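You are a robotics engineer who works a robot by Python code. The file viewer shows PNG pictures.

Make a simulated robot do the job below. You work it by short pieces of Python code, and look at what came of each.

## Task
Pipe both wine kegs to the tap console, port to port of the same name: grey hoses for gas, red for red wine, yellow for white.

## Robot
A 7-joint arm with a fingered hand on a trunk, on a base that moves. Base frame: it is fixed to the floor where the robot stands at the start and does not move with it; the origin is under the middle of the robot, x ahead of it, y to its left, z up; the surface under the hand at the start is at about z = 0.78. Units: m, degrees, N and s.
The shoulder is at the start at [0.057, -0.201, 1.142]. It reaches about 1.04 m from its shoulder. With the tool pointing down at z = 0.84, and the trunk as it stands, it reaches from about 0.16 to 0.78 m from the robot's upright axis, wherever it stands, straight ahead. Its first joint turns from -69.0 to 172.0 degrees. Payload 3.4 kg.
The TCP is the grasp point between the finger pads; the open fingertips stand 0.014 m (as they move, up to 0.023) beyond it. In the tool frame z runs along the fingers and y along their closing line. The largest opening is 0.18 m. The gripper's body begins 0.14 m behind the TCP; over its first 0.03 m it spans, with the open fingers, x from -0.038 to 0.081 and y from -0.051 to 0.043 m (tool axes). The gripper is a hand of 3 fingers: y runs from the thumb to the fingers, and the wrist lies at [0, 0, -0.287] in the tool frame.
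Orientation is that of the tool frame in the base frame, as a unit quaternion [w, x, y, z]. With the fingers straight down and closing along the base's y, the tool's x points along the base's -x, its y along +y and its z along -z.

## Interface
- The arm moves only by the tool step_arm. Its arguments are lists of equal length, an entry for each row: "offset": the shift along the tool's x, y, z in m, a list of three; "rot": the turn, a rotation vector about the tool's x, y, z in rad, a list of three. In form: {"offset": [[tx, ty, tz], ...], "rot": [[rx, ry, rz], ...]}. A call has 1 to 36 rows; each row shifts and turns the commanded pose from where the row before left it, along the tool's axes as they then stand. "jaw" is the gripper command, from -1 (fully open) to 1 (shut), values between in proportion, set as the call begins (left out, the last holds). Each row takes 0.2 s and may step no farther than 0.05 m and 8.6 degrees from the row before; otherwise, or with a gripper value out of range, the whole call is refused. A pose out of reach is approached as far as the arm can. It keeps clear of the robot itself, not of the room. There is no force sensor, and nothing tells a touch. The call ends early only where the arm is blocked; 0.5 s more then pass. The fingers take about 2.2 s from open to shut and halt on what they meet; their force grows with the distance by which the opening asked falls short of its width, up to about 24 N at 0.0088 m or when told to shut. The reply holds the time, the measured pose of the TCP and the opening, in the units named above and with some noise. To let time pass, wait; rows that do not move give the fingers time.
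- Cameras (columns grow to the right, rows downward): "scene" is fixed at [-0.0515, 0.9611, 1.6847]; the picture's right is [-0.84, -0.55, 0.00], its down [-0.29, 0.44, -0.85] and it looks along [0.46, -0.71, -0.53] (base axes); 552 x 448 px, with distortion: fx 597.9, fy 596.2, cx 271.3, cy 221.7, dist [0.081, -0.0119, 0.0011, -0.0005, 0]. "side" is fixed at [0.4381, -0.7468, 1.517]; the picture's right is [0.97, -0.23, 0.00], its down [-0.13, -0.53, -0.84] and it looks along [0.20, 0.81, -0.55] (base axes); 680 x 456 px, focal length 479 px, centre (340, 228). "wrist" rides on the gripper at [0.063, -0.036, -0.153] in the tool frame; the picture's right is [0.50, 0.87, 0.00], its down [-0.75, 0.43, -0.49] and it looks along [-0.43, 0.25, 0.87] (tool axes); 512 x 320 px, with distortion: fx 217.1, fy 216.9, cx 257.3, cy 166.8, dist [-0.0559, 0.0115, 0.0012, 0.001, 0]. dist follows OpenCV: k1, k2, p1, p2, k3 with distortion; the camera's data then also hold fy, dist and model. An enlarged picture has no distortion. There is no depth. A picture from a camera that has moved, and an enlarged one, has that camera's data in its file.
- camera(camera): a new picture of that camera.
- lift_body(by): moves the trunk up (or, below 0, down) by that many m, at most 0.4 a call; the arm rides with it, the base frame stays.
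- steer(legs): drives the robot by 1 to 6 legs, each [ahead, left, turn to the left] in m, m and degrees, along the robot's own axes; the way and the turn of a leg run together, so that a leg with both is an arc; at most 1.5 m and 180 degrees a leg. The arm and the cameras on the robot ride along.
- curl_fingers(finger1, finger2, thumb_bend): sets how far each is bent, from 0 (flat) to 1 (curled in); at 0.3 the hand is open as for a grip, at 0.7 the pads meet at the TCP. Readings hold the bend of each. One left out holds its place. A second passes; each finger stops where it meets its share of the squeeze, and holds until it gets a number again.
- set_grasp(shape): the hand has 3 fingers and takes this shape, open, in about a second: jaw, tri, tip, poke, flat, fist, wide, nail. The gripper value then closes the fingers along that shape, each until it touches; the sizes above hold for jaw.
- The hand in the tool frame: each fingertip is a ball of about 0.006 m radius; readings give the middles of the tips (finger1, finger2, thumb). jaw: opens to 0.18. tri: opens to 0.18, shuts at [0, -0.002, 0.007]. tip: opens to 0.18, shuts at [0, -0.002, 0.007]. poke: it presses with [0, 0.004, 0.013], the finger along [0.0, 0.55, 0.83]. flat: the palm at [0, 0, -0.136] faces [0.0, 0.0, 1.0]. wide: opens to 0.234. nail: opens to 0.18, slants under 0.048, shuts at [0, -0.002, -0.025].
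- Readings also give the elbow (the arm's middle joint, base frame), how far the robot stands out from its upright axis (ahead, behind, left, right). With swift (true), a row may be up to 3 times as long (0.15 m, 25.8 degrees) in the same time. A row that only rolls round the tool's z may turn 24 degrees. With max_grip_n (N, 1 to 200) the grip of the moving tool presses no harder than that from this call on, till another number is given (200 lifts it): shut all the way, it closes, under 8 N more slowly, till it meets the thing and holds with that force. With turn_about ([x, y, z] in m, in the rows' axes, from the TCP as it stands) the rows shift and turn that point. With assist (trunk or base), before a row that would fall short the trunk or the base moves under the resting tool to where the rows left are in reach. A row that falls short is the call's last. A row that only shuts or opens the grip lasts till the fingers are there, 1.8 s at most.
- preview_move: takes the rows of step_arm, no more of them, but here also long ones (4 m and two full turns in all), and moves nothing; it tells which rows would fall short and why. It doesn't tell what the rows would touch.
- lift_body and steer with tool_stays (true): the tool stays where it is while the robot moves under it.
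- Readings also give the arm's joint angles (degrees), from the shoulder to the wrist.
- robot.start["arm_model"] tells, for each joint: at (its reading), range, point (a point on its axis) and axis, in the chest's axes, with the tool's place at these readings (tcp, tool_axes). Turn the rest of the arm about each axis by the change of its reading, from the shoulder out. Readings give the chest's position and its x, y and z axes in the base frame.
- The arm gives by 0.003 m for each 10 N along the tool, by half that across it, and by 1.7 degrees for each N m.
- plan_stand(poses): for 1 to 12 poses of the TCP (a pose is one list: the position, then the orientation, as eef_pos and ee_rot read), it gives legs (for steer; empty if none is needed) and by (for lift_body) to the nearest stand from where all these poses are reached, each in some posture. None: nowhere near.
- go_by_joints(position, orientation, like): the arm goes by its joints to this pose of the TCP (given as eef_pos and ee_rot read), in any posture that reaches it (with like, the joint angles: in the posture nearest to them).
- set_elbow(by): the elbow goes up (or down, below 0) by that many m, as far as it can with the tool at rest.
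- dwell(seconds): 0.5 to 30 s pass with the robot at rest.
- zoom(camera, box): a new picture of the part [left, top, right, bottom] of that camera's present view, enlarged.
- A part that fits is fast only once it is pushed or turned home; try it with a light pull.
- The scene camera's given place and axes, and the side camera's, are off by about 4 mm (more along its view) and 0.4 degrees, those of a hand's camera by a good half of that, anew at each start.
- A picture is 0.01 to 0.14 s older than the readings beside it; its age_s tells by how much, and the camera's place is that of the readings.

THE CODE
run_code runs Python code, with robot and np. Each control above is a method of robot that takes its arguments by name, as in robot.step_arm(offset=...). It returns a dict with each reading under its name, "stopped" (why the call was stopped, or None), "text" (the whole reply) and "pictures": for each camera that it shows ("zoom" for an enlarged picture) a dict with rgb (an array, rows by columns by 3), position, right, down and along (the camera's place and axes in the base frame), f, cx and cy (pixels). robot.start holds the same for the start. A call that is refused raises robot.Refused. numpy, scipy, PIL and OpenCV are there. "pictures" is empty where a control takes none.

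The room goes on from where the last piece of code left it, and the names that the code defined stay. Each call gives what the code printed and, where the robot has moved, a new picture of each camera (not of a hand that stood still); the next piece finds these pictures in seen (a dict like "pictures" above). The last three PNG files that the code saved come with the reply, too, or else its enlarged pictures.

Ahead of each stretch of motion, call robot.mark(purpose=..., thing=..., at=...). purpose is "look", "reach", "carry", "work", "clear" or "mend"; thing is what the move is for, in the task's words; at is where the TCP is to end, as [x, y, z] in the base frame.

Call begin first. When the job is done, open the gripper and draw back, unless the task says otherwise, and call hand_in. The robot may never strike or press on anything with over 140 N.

Request:
begin()

```text
The code runs in /workdir/runs/start0.
time_s: 0.0
eef_pos: [0.5089, 0.1273, 1.1918]
ee_rot: [0.0, 0.0, 1.0, 0.0]
grip_width: 0.1801
shape: jaw
bend: [0.3, 0.3, 0.3]
fingertips: [[0.0832, 0.0484, 0.0063], [-0.0832, 0.0482, 0.007], [-0.0005, -0.0959, 0.0066]]
joint angles: [122.6, 1.9, -67.7, 80.2, 113.4, -115.1, -1.4]
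elbow: [0.4019, -0.1852, 1.3192]
trunk travel left (down, up): [-0.25, 0.292]
robot x, y, heading: [0.0015, 0.0036, -0.2]
stands out: [0.601, 0.255, 0.235, 0.273]
chest position: [0.0405, -0.0013, 1.1441]
chest axes: [[0.9919, 0.0002, -0.1274], [0.0, 1.0, 0.0015], [0.1274, -0.0015, 0.9919]]
at 0 s; pictures: scene, wrist, side
```

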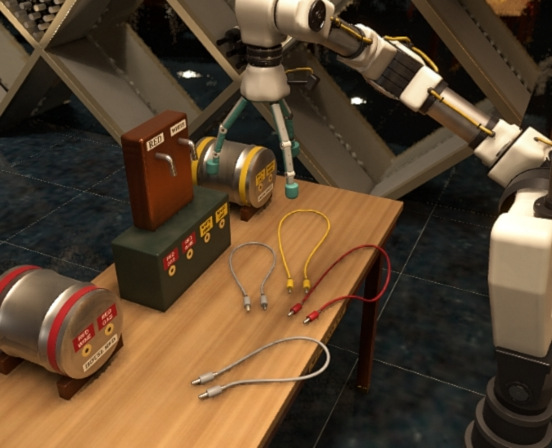

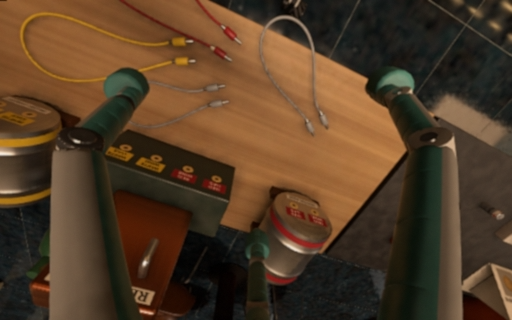

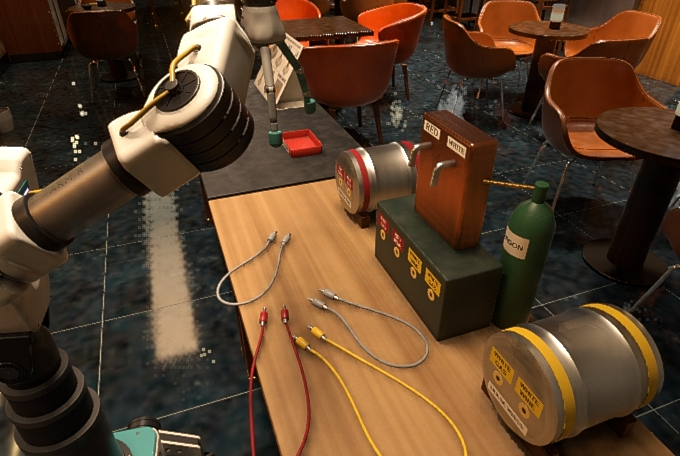

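```python
import numpy as np, cv2, json
from PIL import Image
print(robot.start.keys())
print(robot.start['arm_model'])
for k,v in robot.start['pictures'].items():
    print(k,{a:b for a,b in v.items() if a!='rgb'})
def sv(p,name):
    Image.fromarray(p['rgb']).save(name)
Z={}
def zoom(cam,box,name=None):
    r=robot.zoom(camera=cam,box=box)
    p=r['pictures']['zoom']
    if name:
        Z[name]=p; sv(p,name+'.png')
    print(name,p['rgb'].shape,{a:b for a,b in p.items() if a!='rgb'})
    return p
zoom('scene',[150,190,250,290],'sc_con')
zoom('scene',[50,280,150,380],'sc_red')
zoom('scene',[215,130,305,220],'sc_white')
```

```text
dict_keys(['stopped', 'text', 'time_s', 'eef_pos', 'ee_rot', 'grip_width', 'shape', 'bend', 'fingertips', 'joint angles', 'elbow', 'trunk travel left (down, up)', 'robot x, y, heading', 'stands out', 'chest position', 'chest axes', 'pictures', 'arm_model'])
{'at': [122.58, 1.95, -67.71, 80.2, 113.39, -115.15, -1.41], 'range': [[-66.0, 170.0], [-23.0, 147.0], [-147.0, 147.0], [2.0, 144.0], [-164.0, 164.0], [-115.0, 115.0], [-172.0, 172.0]], 'point': [[0.0156, -0.1243, 0.0004], [0.0155, -0.1993, 0.0005], [0.1125, -0.2031, 0.063], [0.3331, -0.1824, 0.2196], [0.3569, -0.0855, 0.2828], [0.4146, 0.1317, 0.3934], [0.4218, 0.1315, 0.3389]], 'axis': [[-0.0002, -1.0, 0.0015], [0.5416, -0.0014, -0.8406], [0.8401, -0.0334, 0.5414], [-0.5121, -0.3779, 0.7713], [-0.0332, 0.9061, 0.4218], [0.9911, -0.0247, 0.1311], [0.1311, -0.0026, -0.9914]], 'slides': [False, False, False, False, False, False, False], 'tcp': [0.4523, 0.1309, 0.1087], 'tool_axes': [[-0.9914, 0.0001, -0.1311], [0.0004, 1.0, -0.0026], [0.1311, -0.0026, -0.9914]]}
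scene {'position': array([-0.0515,  0.9611,  1.6847]), 'right': array([-0.8382, -0.5454,  0.    ]), 'down': array([-0.2868,  0.4408, -0.8505]), 'along': array([ 0.4639, -0.7129, -0.5259]), 'f': 597.9, 'cx': 271.3, 'cy': 221.7, 'fy': 596.2, 'dist': array([ 0.081 , -0.0119,  0.0011, -0.0005,  0.    ]), 'model': 'radial', 'age_s': 0.047}
wrist {'position': array([0.4445, 0.0907, 1.3445]), 'right': array([-0.5012,  0.8653,  0.0015]), 'down': array([0.7532, 0.4355, 0.493 ]), 'along': array([ 0.4258,  0.2482, -0.8701]), 'f': 217.1, 'cx': 257.3, 'cy': 166.8, 'fy': 216.9, 'dist': array([-0.0559,  0.0115,  0.0012,  0.001 ,  0.    ]), 'model': 'radial', 'age_s': 0.039}
side {'position': array([ 0.4381, -0.7468,  1.517 ]), 'right': array([ 0.9725, -0.2329,  0.    ]), 'down': array([-0.1271, -0.5308, -0.8379]), 'along': array([ 0.1951,  0.8149, -0.5458]), 'f': 479.4, 'cx': 340.0, 'cy': 228.0, 'age_s': 0.028}
sc_con (449, 552, 3) {'position': array([-0.0515,  0.9611,  1.6847]), 'right': array([-0.8382, -0.5454,  0.    ]), 'down': array([-0.2868,  0.4408, -0.8505]), 'along': array([ 0.4639, -0.7129, -0.5259]), 'f': 2680.2, 'cx': 594.4, 'cy': 142.5, 'age_s': 0.047}
sc_red (449, 552, 3) {'position': array([-0.0515,  0.9611,  1.6847]), 'right': array([-0.8382, -0.5454,  0.    ]), 'down': array([-0.2868,  0.4408, -0.8505]), 'along': array([ 0.4639, -0.7129, -0.5259]), 'f': 2699.9, 'cx': 1040.8, 'cy': -260.7, 'age_s': 0.047}
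sc_white (449, 552, 3) {'position': array([-0.0515,  0.9611,  1.6847]), 'right': array([-0.8382, -0.5454,  0.    ]), 'down': array([-0.2868,  0.4408, -0.8505]), 'along': array([ 0.4639, -0.7129, -0.5259]), 'f': 2982.0, 'cx': 332.1, 'cy': 457.7, 'age_s': 0.047}
at 0 s; pictures: sc_con.png, sc_red.png, sc_white.png
```

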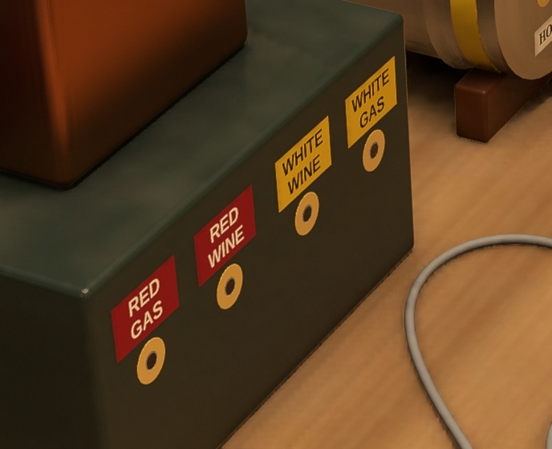

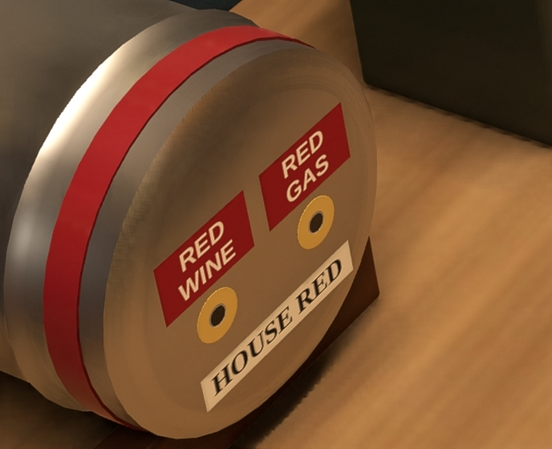

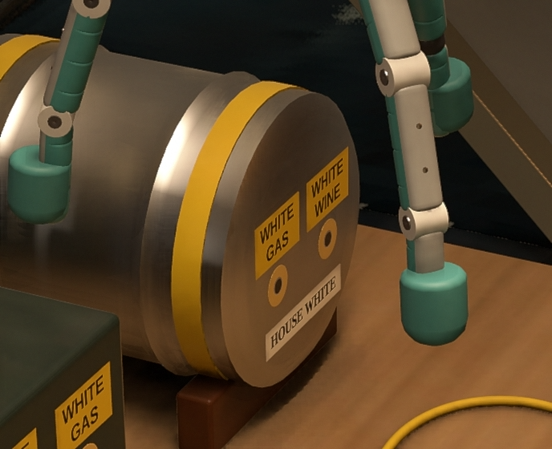

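```python
zoom('side',[365,205,465,315],'si_con')
zoom('side',[315,150,395,230],'si_red')
zoom('side',[470,335,570,435],'si_white')
```

```text
si_con (456, 680, 3) {'position': array([ 0.4381, -0.7468,  1.517 ]), 'right': array([ 0.9725, -0.2329,  0.    ]), 'down': array([-0.1271, -0.5308, -0.8379]), 'along': array([ 0.1951,  0.8149, -0.5458]), 'f': 1987.2, 'cx': 29.1, 'cy': 95.3, 'age_s': 0.028}
si_red (456, 680, 3) {'position': array([ 0.4381, -0.7468,  1.517 ]), 'right': array([ 0.9725, -0.2329,  0.    ]), 'down': array([-0.1271, -0.5308, -0.8379]), 'along': array([ 0.1951,  0.8149, -0.5458]), 'f': 2732.4, 'cx': 254.5, 'cy': 444.6, 'age_s': 0.028}
si_white (456, 680, 3) {'position': array([ 0.4381, -0.7468,  1.517 ]), 'right': array([ 0.9725, -0.2329,  0.    ]), 'down': array([-0.1271, -0.5308, -0.8379]), 'along': array([ 0.1951,  0.8149, -0.5458]), 'f': 2185.9, 'cx': -480.8, 'cy': -487.9, 'age_s': 0.028}
at 0 s; pictures: si_con.png, si_red.png, si_white.png
```

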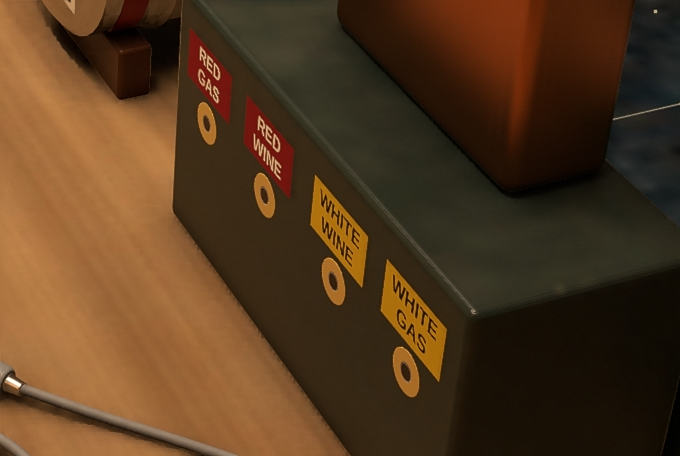

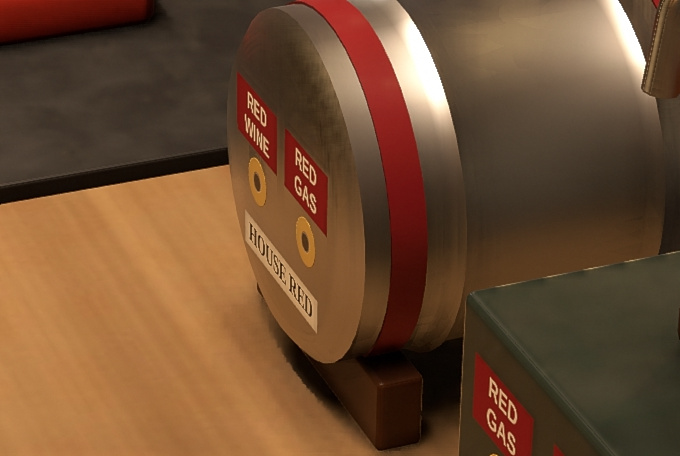

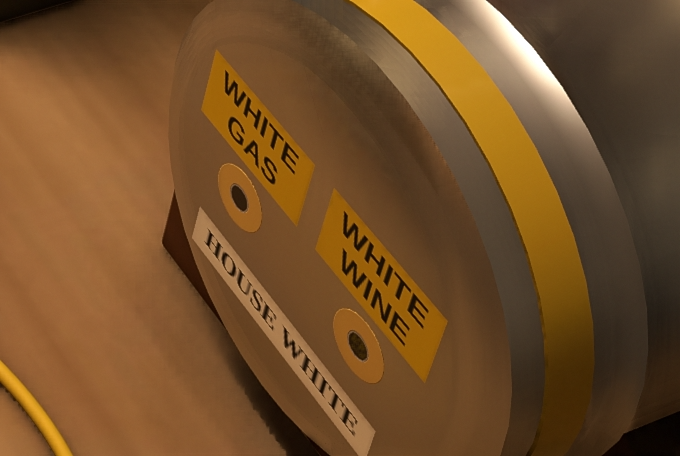

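```python
zoom('scene',[235,265,330,335],'sc_plugs')
zoom('scene',[175,350,267,425],'sc_g1')
zoom('scene',[180,190,410,410],'sc_hoses')
```

```text
sc_plugs (449, 552, 3) {'position': array([-0.0515,  0.9611,  1.6847]), 'right': array([-0.8382, -0.5454,  0.    ]), 'down': array([-0.2868,  0.4408, -0.8505]), 'along': array([ 0.4639, -0.7129, -0.5259]), 'f': 3478.7, 'cx': 211.0, 'cy': -230.8, 'age_s': 0.047}
sc_g1 (449, 552, 3) {'position': array([-0.0515,  0.9611,  1.6847]), 'right': array([-0.8382, -0.5454,  0.    ]), 'down': array([-0.2868,  0.4408, -0.8505]), 'along': array([ 0.4639, -0.7129, -0.5259]), 'f': 3608.4, 'cx': 577.3, 'cy': -770.3, 'age_s': 0.047}
sc_hoses (449, 552, 3) {'position': array([-0.0515,  0.9611,  1.6847]), 'right': array([-0.8382, -0.5454,  0.    ]), 'down': array([-0.2868,  0.4408, -0.8505]), 'along': array([ 0.4639, -0.7129, -0.5259]), 'f': 1226.8, 'cx': 227.6, 'cy': 65.2, 'age_s': 0.047}
at 0 s; pictures: sc_plugs.png, sc_g1.png, sc_hoses.png
```

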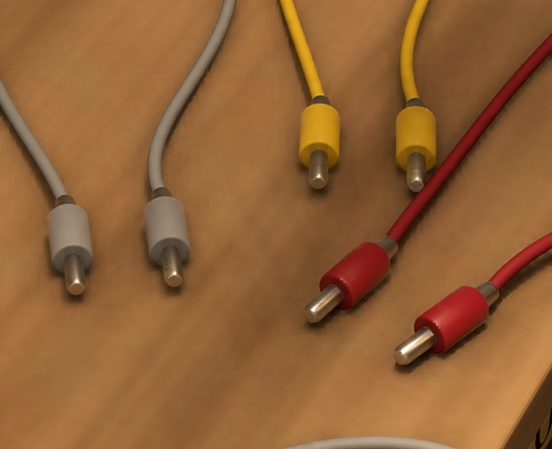

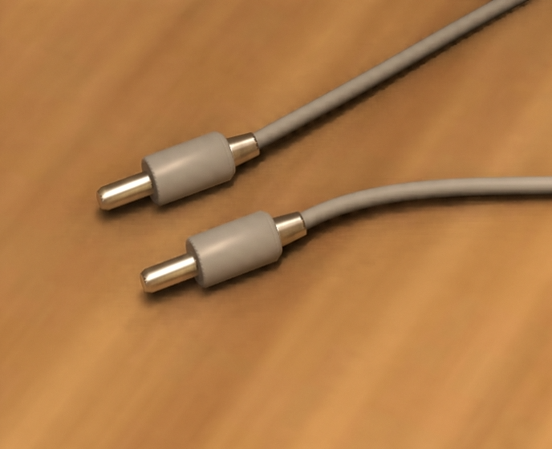

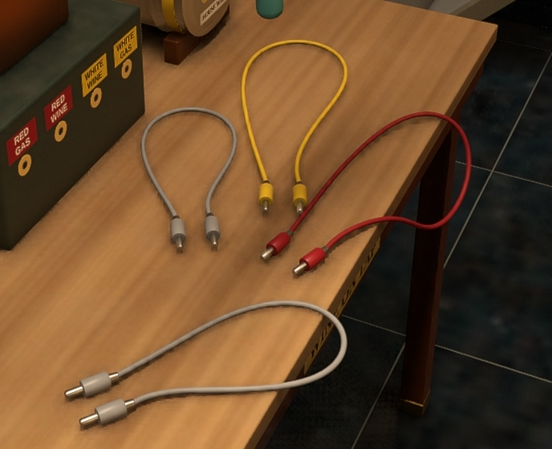

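```python
zoom('side',[245,280,355,355],'si_plugs')
zoom('side',[225,210,339,286],'si_g1')
zoom('side',[190,210,500,456],'si_hoses')
```

```text
si_plugs (456, 680, 3) {'position': array([ 0.4381, -0.7468,  1.517 ]), 'right': array([ 0.9725, -0.2329,  0.    ]), 'down': array([-0.1271, -0.5308, -0.8379]), 'along': array([ 0.1951,  0.8149, -0.5458]), 'f': 2914.5, 'cx': 583.2, 'cy': -316.2, 'age_s': 0.028}
si_g1 (456, 680, 3) {'position': array([ 0.4381, -0.7468,  1.517 ]), 'right': array([ 0.9725, -0.2329,  0.    ]), 'down': array([-0.1271, -0.5308, -0.8379]), 'along': array([ 0.1951,  0.8149, -0.5458]), 'f': 2859.4, 'cx': 686.0, 'cy': 108.7, 'age_s': 0.028}
si_hoses (456, 680, 3) {'position': array([ 0.4381, -0.7468,  1.517 ]), 'right': array([ 0.9725, -0.2329,  0.    ]), 'down': array([-0.1271, -0.5308, -0.8379]), 'along': array([ 0.1951,  0.8149, -0.5458]), 'f': 888.6, 'cx': 330.7, 'cy': 33.4, 'age_s': 0.028}
at 0 s; pictures: si_plugs.png, si_g1.png, si_hoses.png
```

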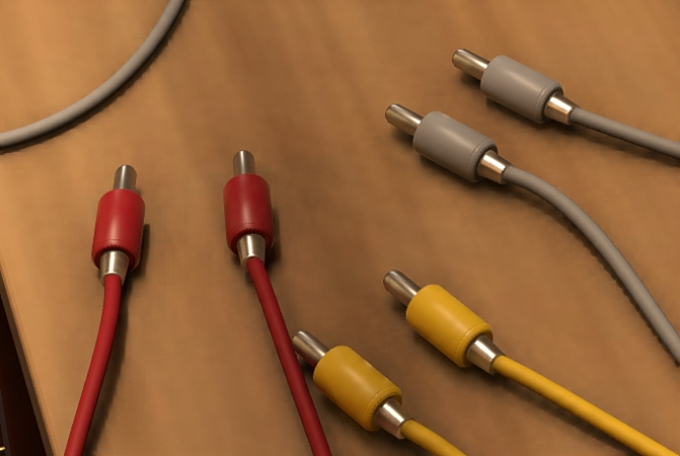

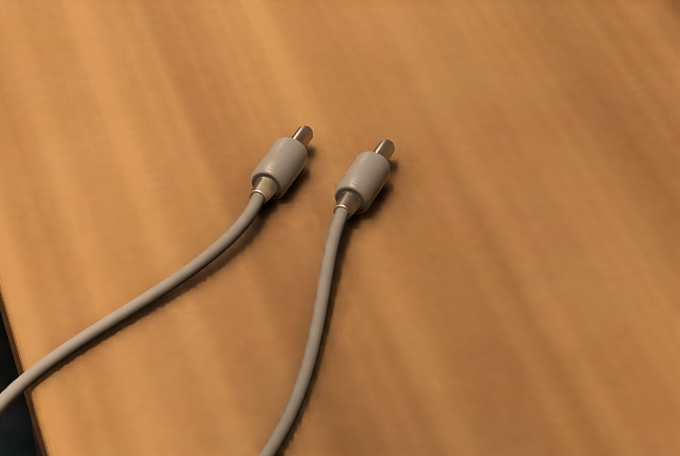

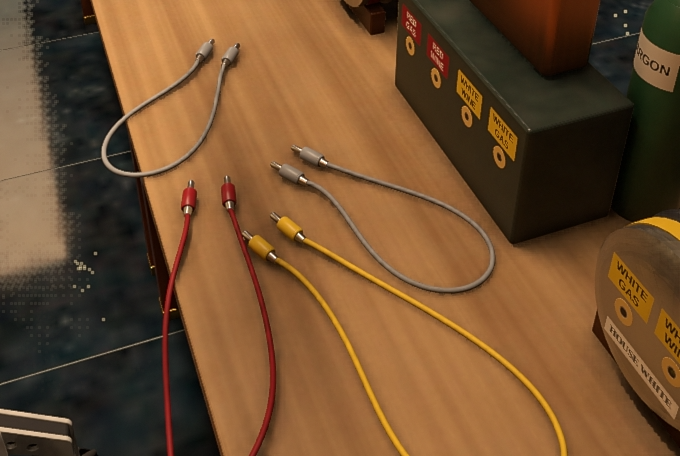

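```python
zoom('wrist',[100,130,240,215],'w0_con')
zoom('wrist',[260,180,350,240],'w0_red')
zoom('wrist',[160,10,260,120],'w0_plugs')
```

```text
w0_con (320, 512, 3) {'position': array([0.4445, 0.0907, 1.3445]), 'right': array([-0.5012,  0.8653,  0.0015]), 'down': array([0.7532, 0.4355, 0.493 ]), 'along': array([ 0.4258,  0.2482, -0.8701]), 'f': 765.7, 'cx': 573.0, 'cy': 139.7, 'age_s': 0.039}
w0_red (320, 512, 3) {'position': array([0.4445, 0.0907, 1.3445]), 'right': array([-0.5012,  0.8653,  0.0015]), 'down': array([0.7532, 0.4355, 0.493 ]), 'along': array([ 0.4258,  0.2482, -0.8701]), 'f': 1138.3, 'cx': 2.4, 'cy': -69.2, 'age_s': 0.039}
w0_plugs (320, 512, 3) {'position': array([0.4445, 0.0907, 1.3445]), 'right': array([-0.5012,  0.8653,  0.0015]), 'down': array([0.7532, 0.4355, 0.493 ]), 'along': array([ 0.4258,  0.2482, -0.8701]), 'f': 595.6, 'cx': 391.3, 'cy': 448.9, 'age_s': 0.039}
at 0 s; pictures: w0_con.png, w0_red.png, w0_plugs.png
```

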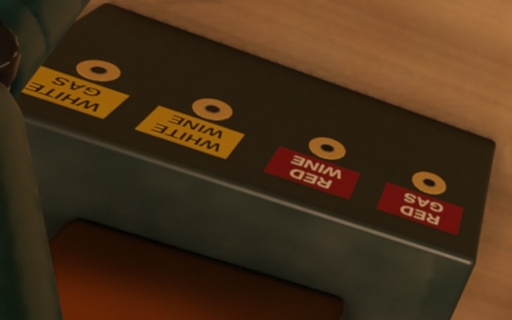

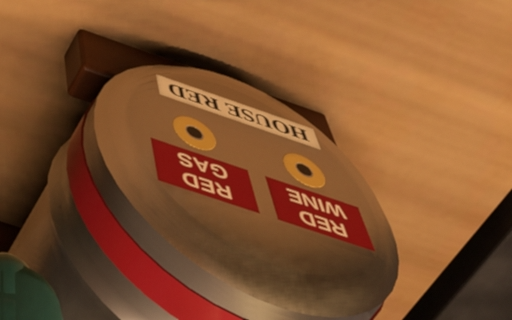

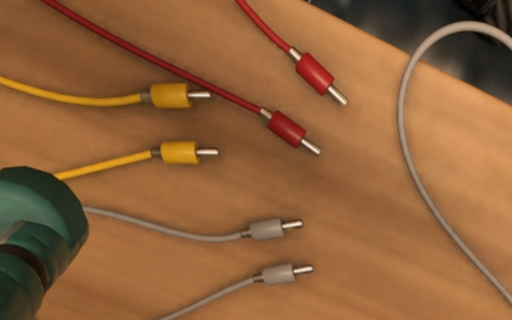

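```python
zoom('wrist',[270,90,360,145],'w0_g1')
zoom('wrist',[0,85,90,140],'w0_white')
```

```text
w0_g1 (320, 512, 3) {'position': array([0.4445, 0.0907, 1.3445]), 'right': array([-0.5012,  0.8653,  0.0015]), 'down': array([0.7532, 0.4355, 0.493 ]), 'along': array([ 0.4258,  0.2482, -0.8701]), 'f': 1210.6, 'cx': -71.1, 'cy': 439.6, 'age_s': 0.039}
w0_white (320, 512, 3) {'position': array([0.4445, 0.0907, 1.3445]), 'right': array([-0.5012,  0.8653,  0.0015]), 'down': array([0.7532, 0.4355, 0.493 ]), 'along': array([ 0.4258,  0.2482, -0.8701]), 'f': 1081.0, 'cx': 1374.5, 'cy': 448.9, 'age_s': 0.039}
at 0 s; pictures: w0_g1.png, w0_white.png
```

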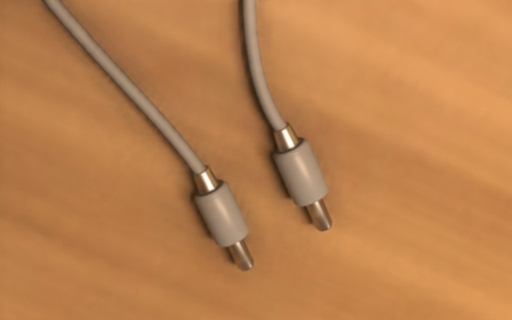

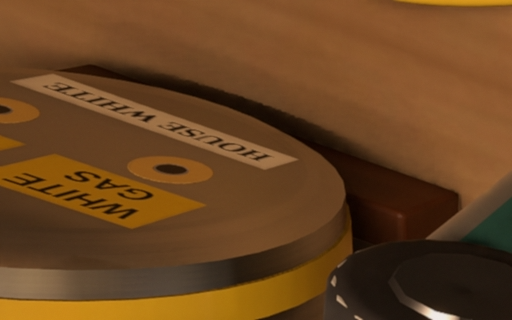

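```python
from scipy.spatial.transform import Rotation as Rot
from scipy.optimize import least_squares
from scipy import ndimage as ndi
np.set_printoptions(precision=4,suppress=True,linewidth=150)
def ray(p,u,v):
    d=p['along']+p['right']*(u-p['cx'])/p['f']+p['down']*(v-p['cy'])/p['f']
    return np.array(p['position']),d/np.linalg.norm(d)
def proj(p,X):
    d=np.array(X)-p['position']
    z=d@p['along']
    return np.array([p['cx']+p['f']*(d@p['right'])/z,p['cy']+p['f']*(d@p['down'])/z])
def tri(obs):
    A=np.zeros((3,3));b=np.zeros(3)
    rs=[ray(Z[n] if isinstance(n,str) else n,u,v) for n,u,v in obs]
    for o,d in rs:
        M=np.eye(3)-np.outer(d,d);A+=M;b+=M@o
    X=np.linalg.solve(A,b)
    return X,[round(1000*np.linalg.norm(np.cross(X-o,d)),1) for o,d in rs]
def hole(n,u,v,r=14):
    im=(Z[n] if isinstance(n,str) else n)['rgb'].astype(float)
    g=im[...,0]
    u=int(round(u));v=int(round(v))
    x0=max(u-r,0);y0=max(v-r,0)
    w=g[y0:v+r+1,x0:u+r+1]
    lo=g[v-1:v+2,max(u-1,0):u+2].mean();hi=np.percentile(w,85)
    m=w<(lo+hi)/2
    L,_=ndi.label(m);k=L[v-y0,u-x0]
    mm=ndi.binary_dilation(L==k,iterations=1)
    ww=np.clip((hi-w)/(hi-lo),0,1)*mm
    ww=np.clip((ww-0.25)/0.5,0,1)
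    yy,xx=np.mgrid[:w.shape[0],:w.shape[1]]
    return (n,round(x0+(ww*xx).sum()/ww.sum(),2),round(y0+(ww*yy).sum()/ww.sum(),2))
PO={
'c_rg':[('sc_con',151,360),('si_con',206,123),('w0_con',429,183)],
'c_rw':[('sc_con',229,286),('si_con',264,195),('w0_con',327,148)],
'c_ww':[('sc_con',307,213),('si_con',333,281),('w0_con',212,109)],
'c_wg':[('sc_con',374,150),('si_con',405,371),('w0_con',98,70)],
'k_rw':[('sc_red',217,314),('si_red',257,182),('w0_red',304,170)],
'k_rg':[('sc_red',316,221),('si_red',305,241),('w0_red',195,133)],
'k_wg':[('sc_white',277,286),('si_white',239,197),('w0_white',170,169)],
'k_ww':[('sc_white',327,239),('si_white',358,345)],
}
for k in PO:
    PO[k]=[hole(*o) for o in PO[k]]
    print(k,PO[k],*tri(PO[k]))
# plug body centres / tips
PL={
'gA1_b':[('sc_g1',189,168),('si_g1',363,182),('w0_g1',222,214)],
'gA2_b':[('sc_g1',234,249),('si_g1',280,168),('w0_g1',301,173)],
'gB1_b':[('sc_plugs',70,237),('si_plugs',521,90),('w0_plugs',277,274)],
'gB2_b':[('sc_plugs',167,230),('si_plugs',455,147),('w0_plugs',266,229)],
'y1_b':[('sc_plugs',319,135),('si_plugs',449,325),('w0_plugs',179,153)],
'y2_b':[('sc_plugs',416,138),('si_plugs',357,388),('w0_plugs',170,96)],
'r1_b':[('sc_plugs',355,275),('si_plugs',248,213),('w0_plugs',287,128)],
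'r2_b':[('sc_plugs',452,319),('si_plugs',118,229),('w0_plugs',315,73)],
'gA1_t':[('sc_g1',101,199),('si_g1',387,144),('w0_g1',247,266)],
'gA2_t':[('sc_g1',145,281),('si_g1',306,130),('w0_g1',325,227)],
'gB1_t':[('sc_plugs',76,288),('si_plugs',457,57),('w0_plugs',312,268)],
'gB2_t':[('sc_plugs',174,280),('si_plugs',390,113),('w0_plugs',301,224)],
'y1_t':[('sc_plugs',318,183),('si_plugs',389,278),('w0_plugs',217,152)],
'y2_t':[('sc_plugs',416,186),('si_plugs',299,338),('w0_plugs',209,95)],
'r1_t':[('sc_plugs',311,316),('si_plugs',244,155),('w0_plugs',318,152)],
'r2_t':[('sc_plugs',400,357),('si_plugs',126,170),('w0_plugs',345,102)],
}
for k in PL: print(k,*tri(PL[k]))
```

```text
c_rg [('sc_con', np.float64(151.03), np.float64(360.3)), ('si_con', np.float64(206.13), np.float64(123.05)), ('w0_con', np.float64(428.79), np.float64(182.26))] [0.7545 0.1533 0.8724] [np.float64(10.9), np.float64(7.3), np.float64(4.3)]
c_rw [('sc_con', np.float64(229.57), np.float64(286.1)), ('si_con', np.float64(263.86), np.float64(195.15)), ('w0_con', np.float64(326.84), np.float64(147.6))] [0.7639 0.0787 0.8722] [np.float64(11.0), np.float64(7.2), np.float64(4.6)]
c_ww [('sc_con', np.float64(306.79), np.float64(213.25)), ('si_con', np.float64(332.67), np.float64(280.99)), ('w0_con', np.float64(212.04), np.float64(108.54))] [ 0.7739 -0.0007  0.872 ] [np.float64(11.2), np.float64(7.0), np.float64(5.0)]
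c_wg [('sc_con', np.float64(373.62), np.float64(150.01)), ('si_con', np.float64(405.23), np.float64(371.48)), ('w0_con', np.float64(98.12), np.float64(69.79))] [ 0.7832 -0.0751  0.8719] [np.float64(11.3), np.float64(6.9), np.float64(5.3)]
k_rw [('sc_red', np.float64(217.27), np.float64(315.18)), ('si_red', np.float64(256.6), np.float64(181.67)), ('w0_red', np.float64(303.74), np.float64(169.45))] [0.718  0.4392 0.8736] [np.float64(10.7), np.float64(7.8), np.float64(3.1)]
k_rg [('sc_red', np.float64(315.73), np.float64(222.13)), ('si_red', np.float64(304.72), np.float64(241.73)), ('w0_red', np.float64(193.98), np.float64(132.15))] [0.7265 0.3738 0.8732] [np.float64(10.8), np.float64(7.7), np.float64(3.4)]
k_wg [('sc_white', np.float64(277.69), np.float64(285.47)), ('si_white', np.float64(238.84), np.float64(197.78)), ('w0_white', np.float64(170.27), np.float64(168.85))] [ 0.811  -0.2952  0.8714] [np.float64(11.6), np.float64(6.3), np.float64(6.3)]
k_ww [('sc_white', np.float64(327.43), np.float64(238.47)), ('si_white', np.float64(357.43), np.float64(345.84))] [ 0.8183 -0.3585  0.8674] [np.float64(8.6), np.float64(8.6)]
gA1_b [0.537  0.3103 0.7862] [np.float64(10.1), np.float64(8.0), np.float64(2.9)]
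gA2_b [0.5023 0.3305 0.7861] [np.float64(9.7), np.float64(7.8), np.float64(2.9)]
gB1_b [0.6058 0.0686 0.7855] [np.float64(10.0), np.float64(6.8), np.float64(5.1)]
gB2_b [0.5751 0.0436 0.7854] [np.float64(9.8), np.float64(7.0), np.float64(4.9)]
y1_b [ 0.5558 -0.0439  0.7857] [np.float64(9.7), np.float64(6.6), np.float64(5.4)]
y2_b [ 0.5204 -0.0645  0.7853] [np.float64(9.5), np.float64(6.5), np.float64(5.4)]
r1_b [0.4953 0.0265 0.7855] [np.float64(9.0), np.float64(7.6), np.float64(4.3)]
r2_b [0.4493 0.0293 0.7856] [np.float64(8.7), np.float64(7.5), np.float64(4.2)]
gA1_t [0.5522 0.3371 0.7867] [np.float64(9.7), np.float64(7.8), np.float64(3.0)]
gA2_t [0.5175 0.3572 0.7869] [np.float64(9.6), np.float64(7.9), np.float64(2.8)]
gB1_t [0.5856 0.0936 0.785 ] [np.float64(9.7), np.float64(7.2), np.float64(4.3)]
gB2_t [0.5555 0.0683 0.7849] [np.float64(9.7), np.float64(6.7), np.float64(4.8)]
y1_t [ 0.5396 -0.0167  0.785 ] [np.float64(9.6), np.float64(7.0), np.float64(5.2)]
y2_t [ 0.5045 -0.0374  0.7848] [np.float64(9.5), np.float64(7.2), np.float64(5.3)]
r1_t [0.498  0.0568 0.7852] [np.float64(9.6), np.float64(8.1), np.float64(4.6)]
r2_t [0.4552 0.0593 0.7854] [np.float64(8.7), np.float64(7.7), np.float64(4.2)]
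at 0 s; pictures: none, as the robot has not moved
```

```python
zoom('scene',[185,40,345,210],'sc_hand')
zoom('side',[215,0,365,160],'si_hand')
zoom('scene',[255,125,330,205],'sc_tips')
```

```text
sc_hand (449, 552, 3) {'position': array([-0.0515,  0.9611,  1.6847]), 'right': array([-0.8382, -0.5454,  0.    ]), 'down': array([-0.2868,  0.4408, -0.8505]), 'along': array([ 0.4639, -0.7129, -0.5259]), 'f': 1586.0, 'cx': 292.5, 'cy': 480.2, 'age_s': 0.047}
si_hand (456, 680, 3) {'position': array([ 0.4381, -0.7468,  1.517 ]), 'right': array([ 0.9725, -0.2329,  0.    ]), 'down': array([-0.1271, -0.5308, -0.8379]), 'along': array([ 0.1951,  0.8149, -0.5458]), 'f': 1366.2, 'cx': 482.5, 'cy': 649.8, 'age_s': 0.028}
sc_tips (449, 552, 3) {'position': array([-0.0515,  0.9611,  1.6847]), 'right': array([-0.8382, -0.5454,  0.    ]), 'down': array([-0.2868,  0.4408, -0.8505]), 'along': array([ 0.4639, -0.7129, -0.5259]), 'f': 3353.6, 'cx': 157.1, 'cy': 543.0, 'age_s': 0.047}
at 0 s; pictures: sc_hand.png, si_hand.png, sc_tips.png
```

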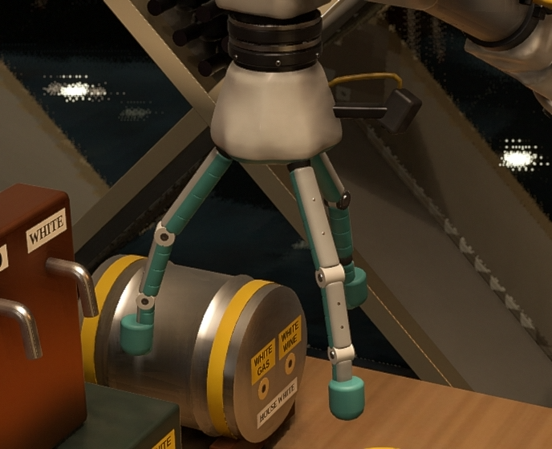

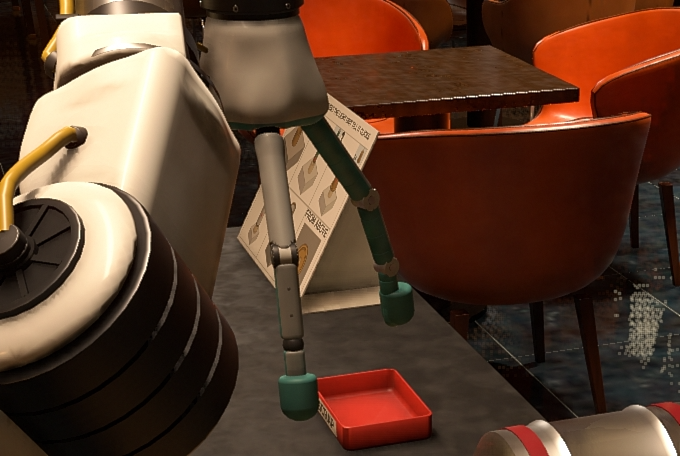

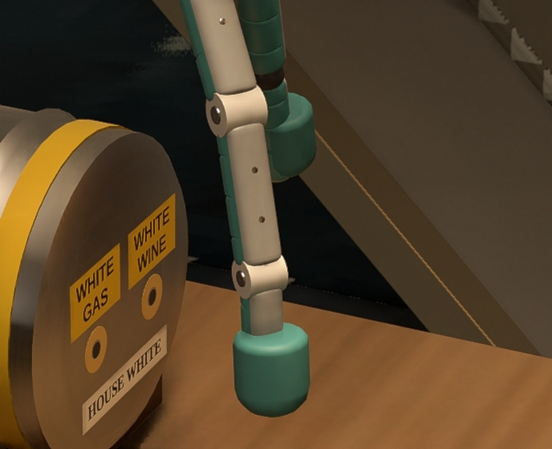

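```python
zoom('side',[235,80,345,156],'si_tips')
zoom('wrist',[60,50,200,160],'w0_f2')
zoom('wrist',[200,215,320,320],'w0_th')
```

```text
si_tips (456, 680, 3) {'position': array([ 0.4381, -0.7468,  1.517 ]), 'right': array([ 0.9725, -0.2329,  0.    ]), 'down': array([-0.1271, -0.5308, -0.8379]), 'along': array([ 0.1951,  0.8149, -0.5458]), 'f': 2876.2, 'cx': 640.0, 'cy': 888.0, 'age_s': 0.028}
w0_f2 (320, 512, 3) {'position': array([0.4445, 0.0907, 1.3445]), 'right': array([-0.5012,  0.8653,  0.0015]), 'down': array([0.7532, 0.4355, 0.493 ]), 'along': array([ 0.4258,  0.2482, -0.8701]), 'f': 592.4, 'cx': 619.9, 'cy': 338.6, 'age_s': 0.039}
w0_th (320, 512, 3) {'position': array([0.4445, 0.0907, 1.3445]), 'right': array([-0.5012,  0.8653,  0.0015]), 'down': array([0.7532, 0.4355, 0.493 ]), 'along': array([ 0.4258,  0.2482, -0.8701]), 'f': 635.4, 'cx': 248.2, 'cy': -141.5, 'age_s': 0.039}
at 0 s; pictures: si_tips.png, w0_f2.png, w0_th.png
```

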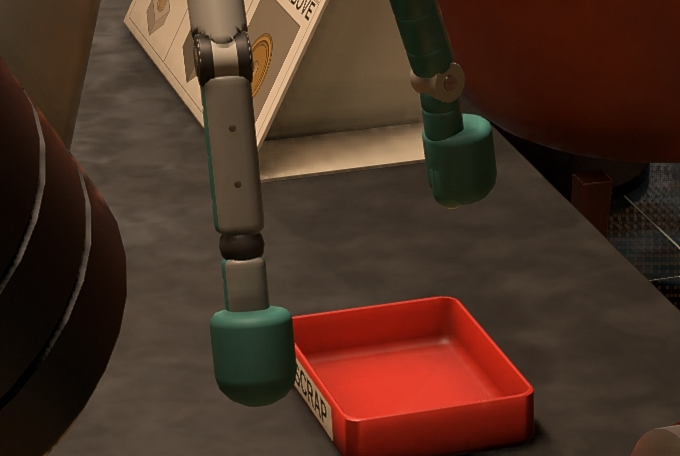

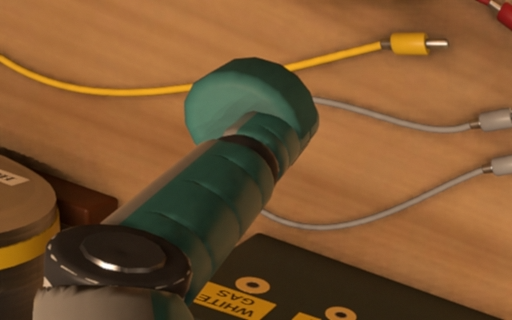

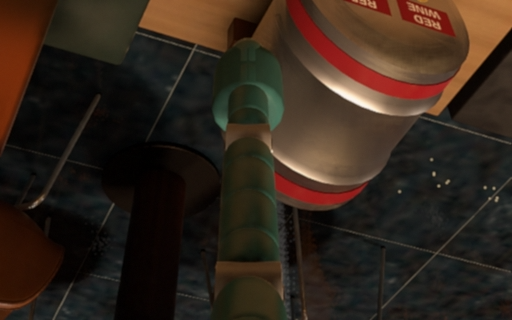

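```python
def camof(n):
    return 'scene' if n.startswith('sc') else 'side' if n.startswith('si') else 'wrist'
def corr(p,x):
    # x: dpos(3), drot(3) in the camera's own axes
    B=np.array([p['right'],p['down'],p['along']]).T
    U,_,Vt=np.linalg.svd(B);B=U@Vt
    q=dict(p);q['position']=np.array(p['position'])+B@x[:3]
    B2=B@Rot.from_rotvec(x[3:]).as_matrix()
    q['right'],q['down'],q['along']=B2.T
    return q
names=list(PO)+list(PL)
OBS={**PO,**PL}
X0=np.array([tri(OBS[k])[0] for k in names])
sig={'scene':np.array([.003,.003,.005,.005,.005,.005]),'side':np.array([.003,.003,.005,.005,.005,.005]),'wrist':np.array([.0017,.0017,.003,.003,.003,.003])}
def res(x):
    C={'scene':x[:6],'side':x[6:12],'wrist':x[12:18]}
    X=x[18:].reshape(-1,3);r=[]
    for k,Xi in zip(names,X):
        s=0.5 if k in PO else 2.0
        for n,u,v in OBS[k]:
            r+=list((proj(corr(Z[n],C[camof(n)]),Xi)-[u+.5,v+.5])/s)
    for c in C: r+=list(C[c]/sig[c])
    return np.array(r)
s=least_squares(res,np.r_[np.zeros(18),X0.ravel()],x_scale=0.001)
CC={'scene':s.x[:6],'side':s.x[6:12],'wrist':s.x[12:18]}
print(s.cost,len(s.fun));print({k:v*1000 for k,v in CC.items()})
P=dict(zip(names,s.x[18:].reshape(-1,3)))
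cov=np.linalg.inv(s.jac.T@s.jac);sd=np.sqrt(np.diag(cov))[18:].reshape(-1,3)
for k,e in zip(names,sd):print(k,P[k],e*1000)
def pose(r):
    q=r['ee_rot'];return np.array(r['eef_pos']),Rot.from_quat([q[1],q[2],q[3],q[0]]).as_matrix()
p0,R0=pose(robot.start)
def overlay(p,pts,name,rad=0.006,scale=1):
    im=np.ascontiguousarray(p['rgb'].copy())
    if scale!=1: im=cv2.resize(im,None,fx=scale,fy=scale,interpolation=cv2.INTER_CUBIC)
    for X in pts:
        uv=proj(p,X)*scale-.5;z=(X-p['position'])@p['along']
        cv2.circle(im,tuple(int(round(a*16)) for a in uv),int(16*scale*rad*p['f']/z),(255,0,255),1,cv2.LINE_AA,4)
    Image.fromarray(im).save(name)
tips=[p0+R0@np.array(t) for t in robot.start['fingertips']]
for n in ['sc_tips','si_tips','w0_th']:
    overlay(corr(Z[n],CC[camof(n)]),tips,'ov_'+n+'.png')
```

```text
7.411510436384026 160
{'scene': array([-1.944 , -2.65  , -0.9592,  7.3735, -3.0717,  3.3195]), 'side': array([ 0.4819,  0.318 ,  0.1625, -2.1537, -3.6951, -2.4623]), 'wrist': array([ 0.455 , -0.9705,  0.7464,  0.6275, -0.0712,  0.2717])}
c_rg [0.7544 0.1516 0.8775] [2.2973 2.0764 2.737 ]
c_rw [0.7639 0.0774 0.8774] [2.3045 2.0713 2.7342]
c_ww [ 0.7741 -0.0017  0.8773] [2.323  2.101  2.7431]
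c_wg [ 0.7835 -0.0759  0.8773] [2.3506 2.1603 2.7627]
k_rw [0.7177 0.4364 0.8779] [2.3545 2.3749 2.8366]
k_rg [0.7262 0.3711 0.8777] [2.3285 2.2696 2.8022]
k_wg [ 0.8116 -0.2956  0.8772] [2.4895 2.4883 2.8835]
k_ww [ 0.8199 -0.3609  0.8772] [2.5615 2.6062 2.9627]
gA1_b [0.5378 0.3067 0.7912] [2.2134 2.2498 2.9563]
gA2_b [0.5032 0.3266 0.791 ] [2.1946 2.2656 2.9492]
gB1_b [0.6063 0.0668 0.7912] [2.2324 2.1908 2.934 ]
gB2_b [0.576  0.0416 0.7911] [2.1955 2.1874 2.915 ]
y1_b [ 0.5568 -0.0456  0.7915] [2.1752 2.2192 2.9121]
y2_b [ 0.5217 -0.0663  0.7911] [2.1499 2.2288 2.8998]
r1_b [0.4972 0.0244 0.7911] [2.1324 2.183  2.8761]
r2_b [0.4513 0.0269 0.7911] [2.1146 2.1838 2.8594]
gA1_t [0.553  0.3335 0.7916] [2.2392 2.2853 2.9766]
gA2_t [0.5184 0.3534 0.7917] [2.2171 2.3019 2.9682]
gB1_t [0.5864 0.0913 0.7907] [2.2132 2.1853 2.925 ]
gB2_t [0.5563 0.066  0.7907] [2.1792 2.1805 2.9059]
y1_t [ 0.5408 -0.0184  0.7908] [2.1617 2.203  2.9011]
y2_t [ 0.506  -0.0391  0.7905] [2.1392 2.2114 2.8888]
r1_t [0.4996 0.0548 0.7908] [2.1357 2.1765 2.8778]
r2_t [0.4572 0.0569 0.7908] [2.1176 2.1773 2.8621]
at 0 s; pictures: ov_sc_tips.png, ov_si_tips.png, ov_w0_th.png
```

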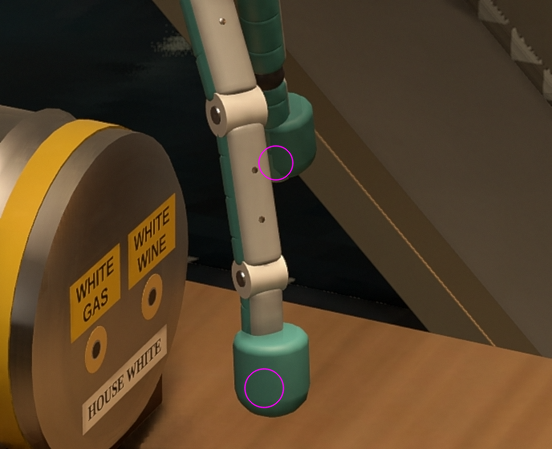

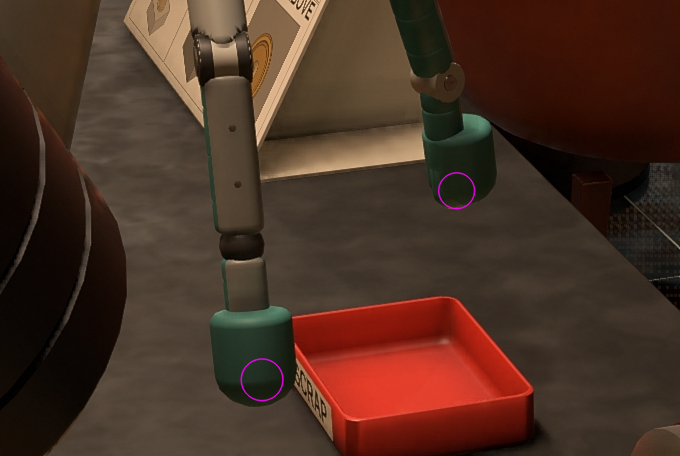

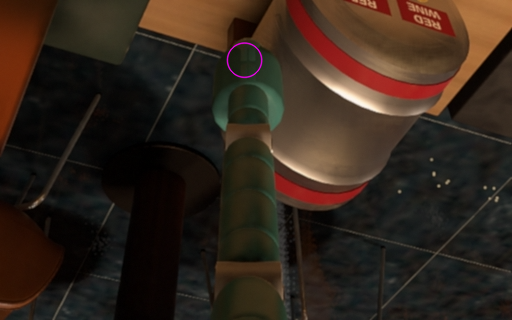

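```python
zoom('scene',[110,105,230,225],'sc_tap')
zoom('side',[385,105,505,205],'si_tap')
zoom('wrist',[90,200,230,320],'w0_tap')
```

```text
sc_tap (449, 552, 3) {'position': array([-0.0515,  0.9611,  1.6847]), 'right': array([-0.8382, -0.5454,  0.    ]), 'down': array([-0.2868,  0.4408, -0.8505]), 'along': array([ 0.4639, -0.7129, -0.5259]), 'f': 2238.0, 'cx': 652.9, 'cy': 436.8, 'age_s': 0.047}
si_tap (456, 680, 3) {'position': array([ 0.4381, -0.7468,  1.517 ]), 'right': array([ 0.9725, -0.2329,  0.    ]), 'down': array([-0.1271, -0.5308, -0.8379]), 'along': array([ 0.1951,  0.8149, -0.5458]), 'f': 2185.9, 'cx': -138.8, 'cy': 560.9, 'age_s': 0.028}
w0_tap (320, 512, 3) {'position': array([0.4445, 0.0907, 1.3445]), 'right': array([-0.5012,  0.8653,  0.0015]), 'down': array([0.7532, 0.4355, 0.493 ]), 'along': array([ 0.4258,  0.2482, -0.8701]), 'f': 543.0, 'cx': 510.9, 'cy': -83.5, 'age_s': 0.039}
at 0 s; pictures: sc_tap.png, si_tap.png, w0_tap.png
```

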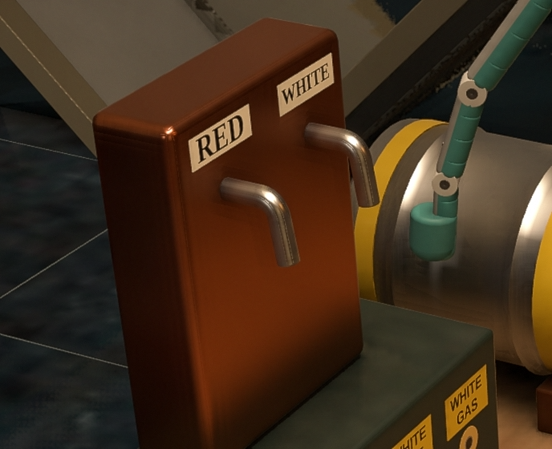

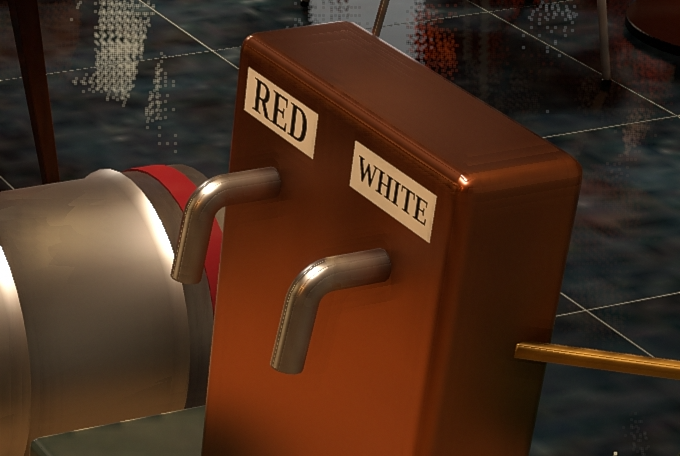

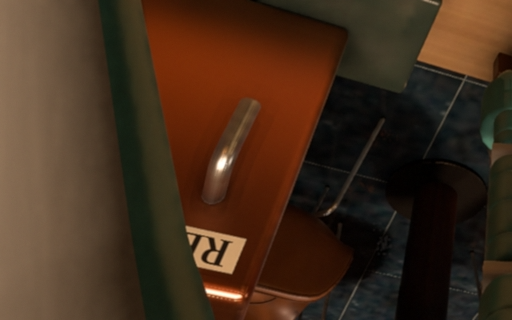

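```python
def C(n): return corr(Z[n],CC[camof(n)])
def tric(obs): return tri([(C(n),u+.5,v+.5) for n,u,v in obs])
def onz(p,u,v,z):
    o,d=ray(p,u+.5,v+.5);return o+d*(z-o[2])/d[2]
ports=np.array([P[k] for k in PO])
dl=np.linalg.svd(ports-ports.mean(0))[2][0];dl*=np.sign(dl[1])
nrm=np.array([dl[1],-dl[0],0]);nrm/=np.linalg.norm(nrm);print('normal',nrm,np.degrees(np.arctan2(nrm[1],nrm[0])),dl)
O=ports.mean(0)
def loc(X): return np.array([(X-O)@nrm,(X-O)@dl,X[2]])
for k in PO: print(k,loc(P[k]))
for nm,o in {'tapR':[('sc_tap',289,262),('si_tap',185,278),('w0_tap',250,103)],'tapW':[('sc_tap',369,203),('si_tap',287,368)],
 'tapRbase':[('sc_tap',227,187),('si_tap',274,180)],'towerL':[('sc_tap',170,130),('si_tap',249,38)],'conR':[('sc_con',402,17),('si_con',474,313)],'conL':[('sc_con',86,293),('si_red',471,295)],
 'f2_J2':[('sc_hand',146,302),('si_hand',386,267)],'f2_J1':[('sc_hand',164,237),('si_hand',366,199)],'f2_J0':[('sc_hand',226,153),('si_hand',314,127)]}.items():
    X,e=tric(o);print(nm,X,loc(X),R0.T@(X-p0),e)
H={'gA':[(118,375),(160,354),(200,331),(240,311),(280,303),(315,308),(338,325),(343,348),(330,370),(295,386),(250,390),(200,391),(160,393),(133,403)],
'gB':[(173,213),(160,190),(146,160),(145,135),(160,116),(190,109),(220,115),(235,135),(231,158),(215,185),(208,200),(210,212)],
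'y':[(264,178),(256,150),(246,115),(244,80),(255,55),(280,43),(310,43),(338,55),(346,75),(338,100),(318,130),(300,155),(298,178)],
'r':[(293,229),(320,195),(350,160),(385,128),(420,115),(450,119),(465,140),(468,170),(460,200),(440,223),(415,222),(385,219),(355,227),(330,245)]}
for k in H:
    pts=np.array([onz(C('sc_hoses'),u,v,0.786) for u,v in H[k]]);H[k]=pts
    print(k,np.linalg.norm(np.diff(pts,axis=0),axis=1).sum(),pts[:,:2].round(3).tolist())
for u,v in [(497,25),(385,215),(255,440),(350,0)]:
    X=onz(C('sc_hoses'),u,v,0.7825);print('edge',X,loc(X))
```

```text
normal [0.9919 0.1272 0.    ] 7.306410857108442 [-0.1272  0.9919  0.0008]
c_rg [0.     0.1147 0.8775]
c_rw [0.0001 0.0399 0.8774]
c_ww [ 0.0001 -0.0399  0.8773]
c_wg [ 0.     -0.1146  0.8773]
k_rw [-0.0001  0.4018  0.8779]
k_rg [-0.      0.3361  0.8777]
k_wg [-0.     -0.3361  0.8772]
k_ww [-0.0001 -0.4019  0.8772]
tapR [0.783  0.0846 1.0863] [0.0199 0.0449 1.0863] [-0.2741 -0.0427  0.1055] [np.float64(0.1), np.float64(0.1), np.float64(0.1)]
tapW [ 0.7949 -0.0046  1.086 ] [ 0.0204 -0.0452  1.086 ] [-0.286  -0.1319  0.1058] [np.float64(0.1), np.float64(0.1)]
tapRbase [0.8226 0.0893 1.1273] [0.0598 0.0445 1.1273] [-0.3137 -0.038   0.0645] [np.float64(0.4), np.float64(0.4)]
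towerL [0.8217 0.1296 1.1785] [0.0641 0.0846 1.1785] [-0.3128  0.0023  0.0133] [np.float64(0.1), np.float64(0.1)]
conR [ 0.7913 -0.1173  0.9445] [ 0.0025 -0.1566  0.9445] [-0.2824 -0.2446  0.2473] [np.float64(1.1), np.float64(1.1)]
conL [0.752  0.1933 0.9447] [0.003  0.1565 0.9447] [-0.2431  0.066   0.2471] [np.float64(0.3), np.float64(0.3)]
f2_J2 [0.5869 0.1757 1.2211] [-0.163   0.1602  1.2211] [-0.078   0.0484 -0.0293] [np.float64(0.5), np.float64(0.5)]
f2_J1 [0.574  0.1683 1.2698] [-0.1767  0.1545  1.2698] [-0.0651  0.041  -0.078 ] [np.float64(0.6), np.float64(0.6)]
f2_J0 [0.5404 0.1386 1.325 ] [-0.2139  0.1294  1.325 ] [-0.0315  0.0113 -0.1332] [np.float64(1.3), np.float64(1.3)]
gA 0.5425700961005542 [[0.529, 0.281], [0.511, 0.235], [0.495, 0.185], [0.477, 0.137], [0.447, 0.103], [0.412, 0.09], [0.379, 0.099], [0.358, 0.126], [0.355, 0.16], [0.373, 0.198], [0.408, 0.226], [0.448, 0.254], [0.48, 0.278], [0.494, 0.303]]
gB 0.5169675869947057 [[0.633, 0.039], [0.672, 0.011], [0.723, -0.03], [0.757, -0.074], [0.767, -0.12], [0.743, -0.156], [0.701, -0.165], [0.659, -0.137], [0.636, -0.091], [0.622, -0.034], [0.612, -0.004], [0.597, 0.014]]
y 0.751954258357278 [[0.579, -0.078], [0.619, -0.123], [0.672, -0.184], [0.721, -0.256], [0.744, -0.322], [0.732, -0.37], [0.695, -0.394], [0.644, -0.386], [0.609, -0.344], [0.587, -0.282], [0.575, -0.205], [0.566, -0.144], [0.544, -0.101]]
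r 0.7211096109688349 [[0.499, -0.012], [0.504, -0.085], [0.508, -0.168], [0.504, -0.256], [0.479, -0.308], [0.441, -0.321], [0.405, -0.287], [0.375, -0.229], [0.359, -0.167], [0.361, -0.114], [0.386, -0.1], [0.418, -0.086], [0.44, -0.054], [0.449, -0.01]]
edge [ 0.489  -0.5965  0.7825] [-0.3583 -0.5936  0.7825]
edge [ 0.4231 -0.0973  0.7825] [-0.3602 -0.0901  0.7825]
edge [0.3718 0.2745 0.7825] [-0.3638  0.2852  0.7825]
edge [ 0.7114 -0.5477  0.7825] [-0.1315 -0.5735  0.7825]
at 0 s; pictures: none, as the robot has not moved
```

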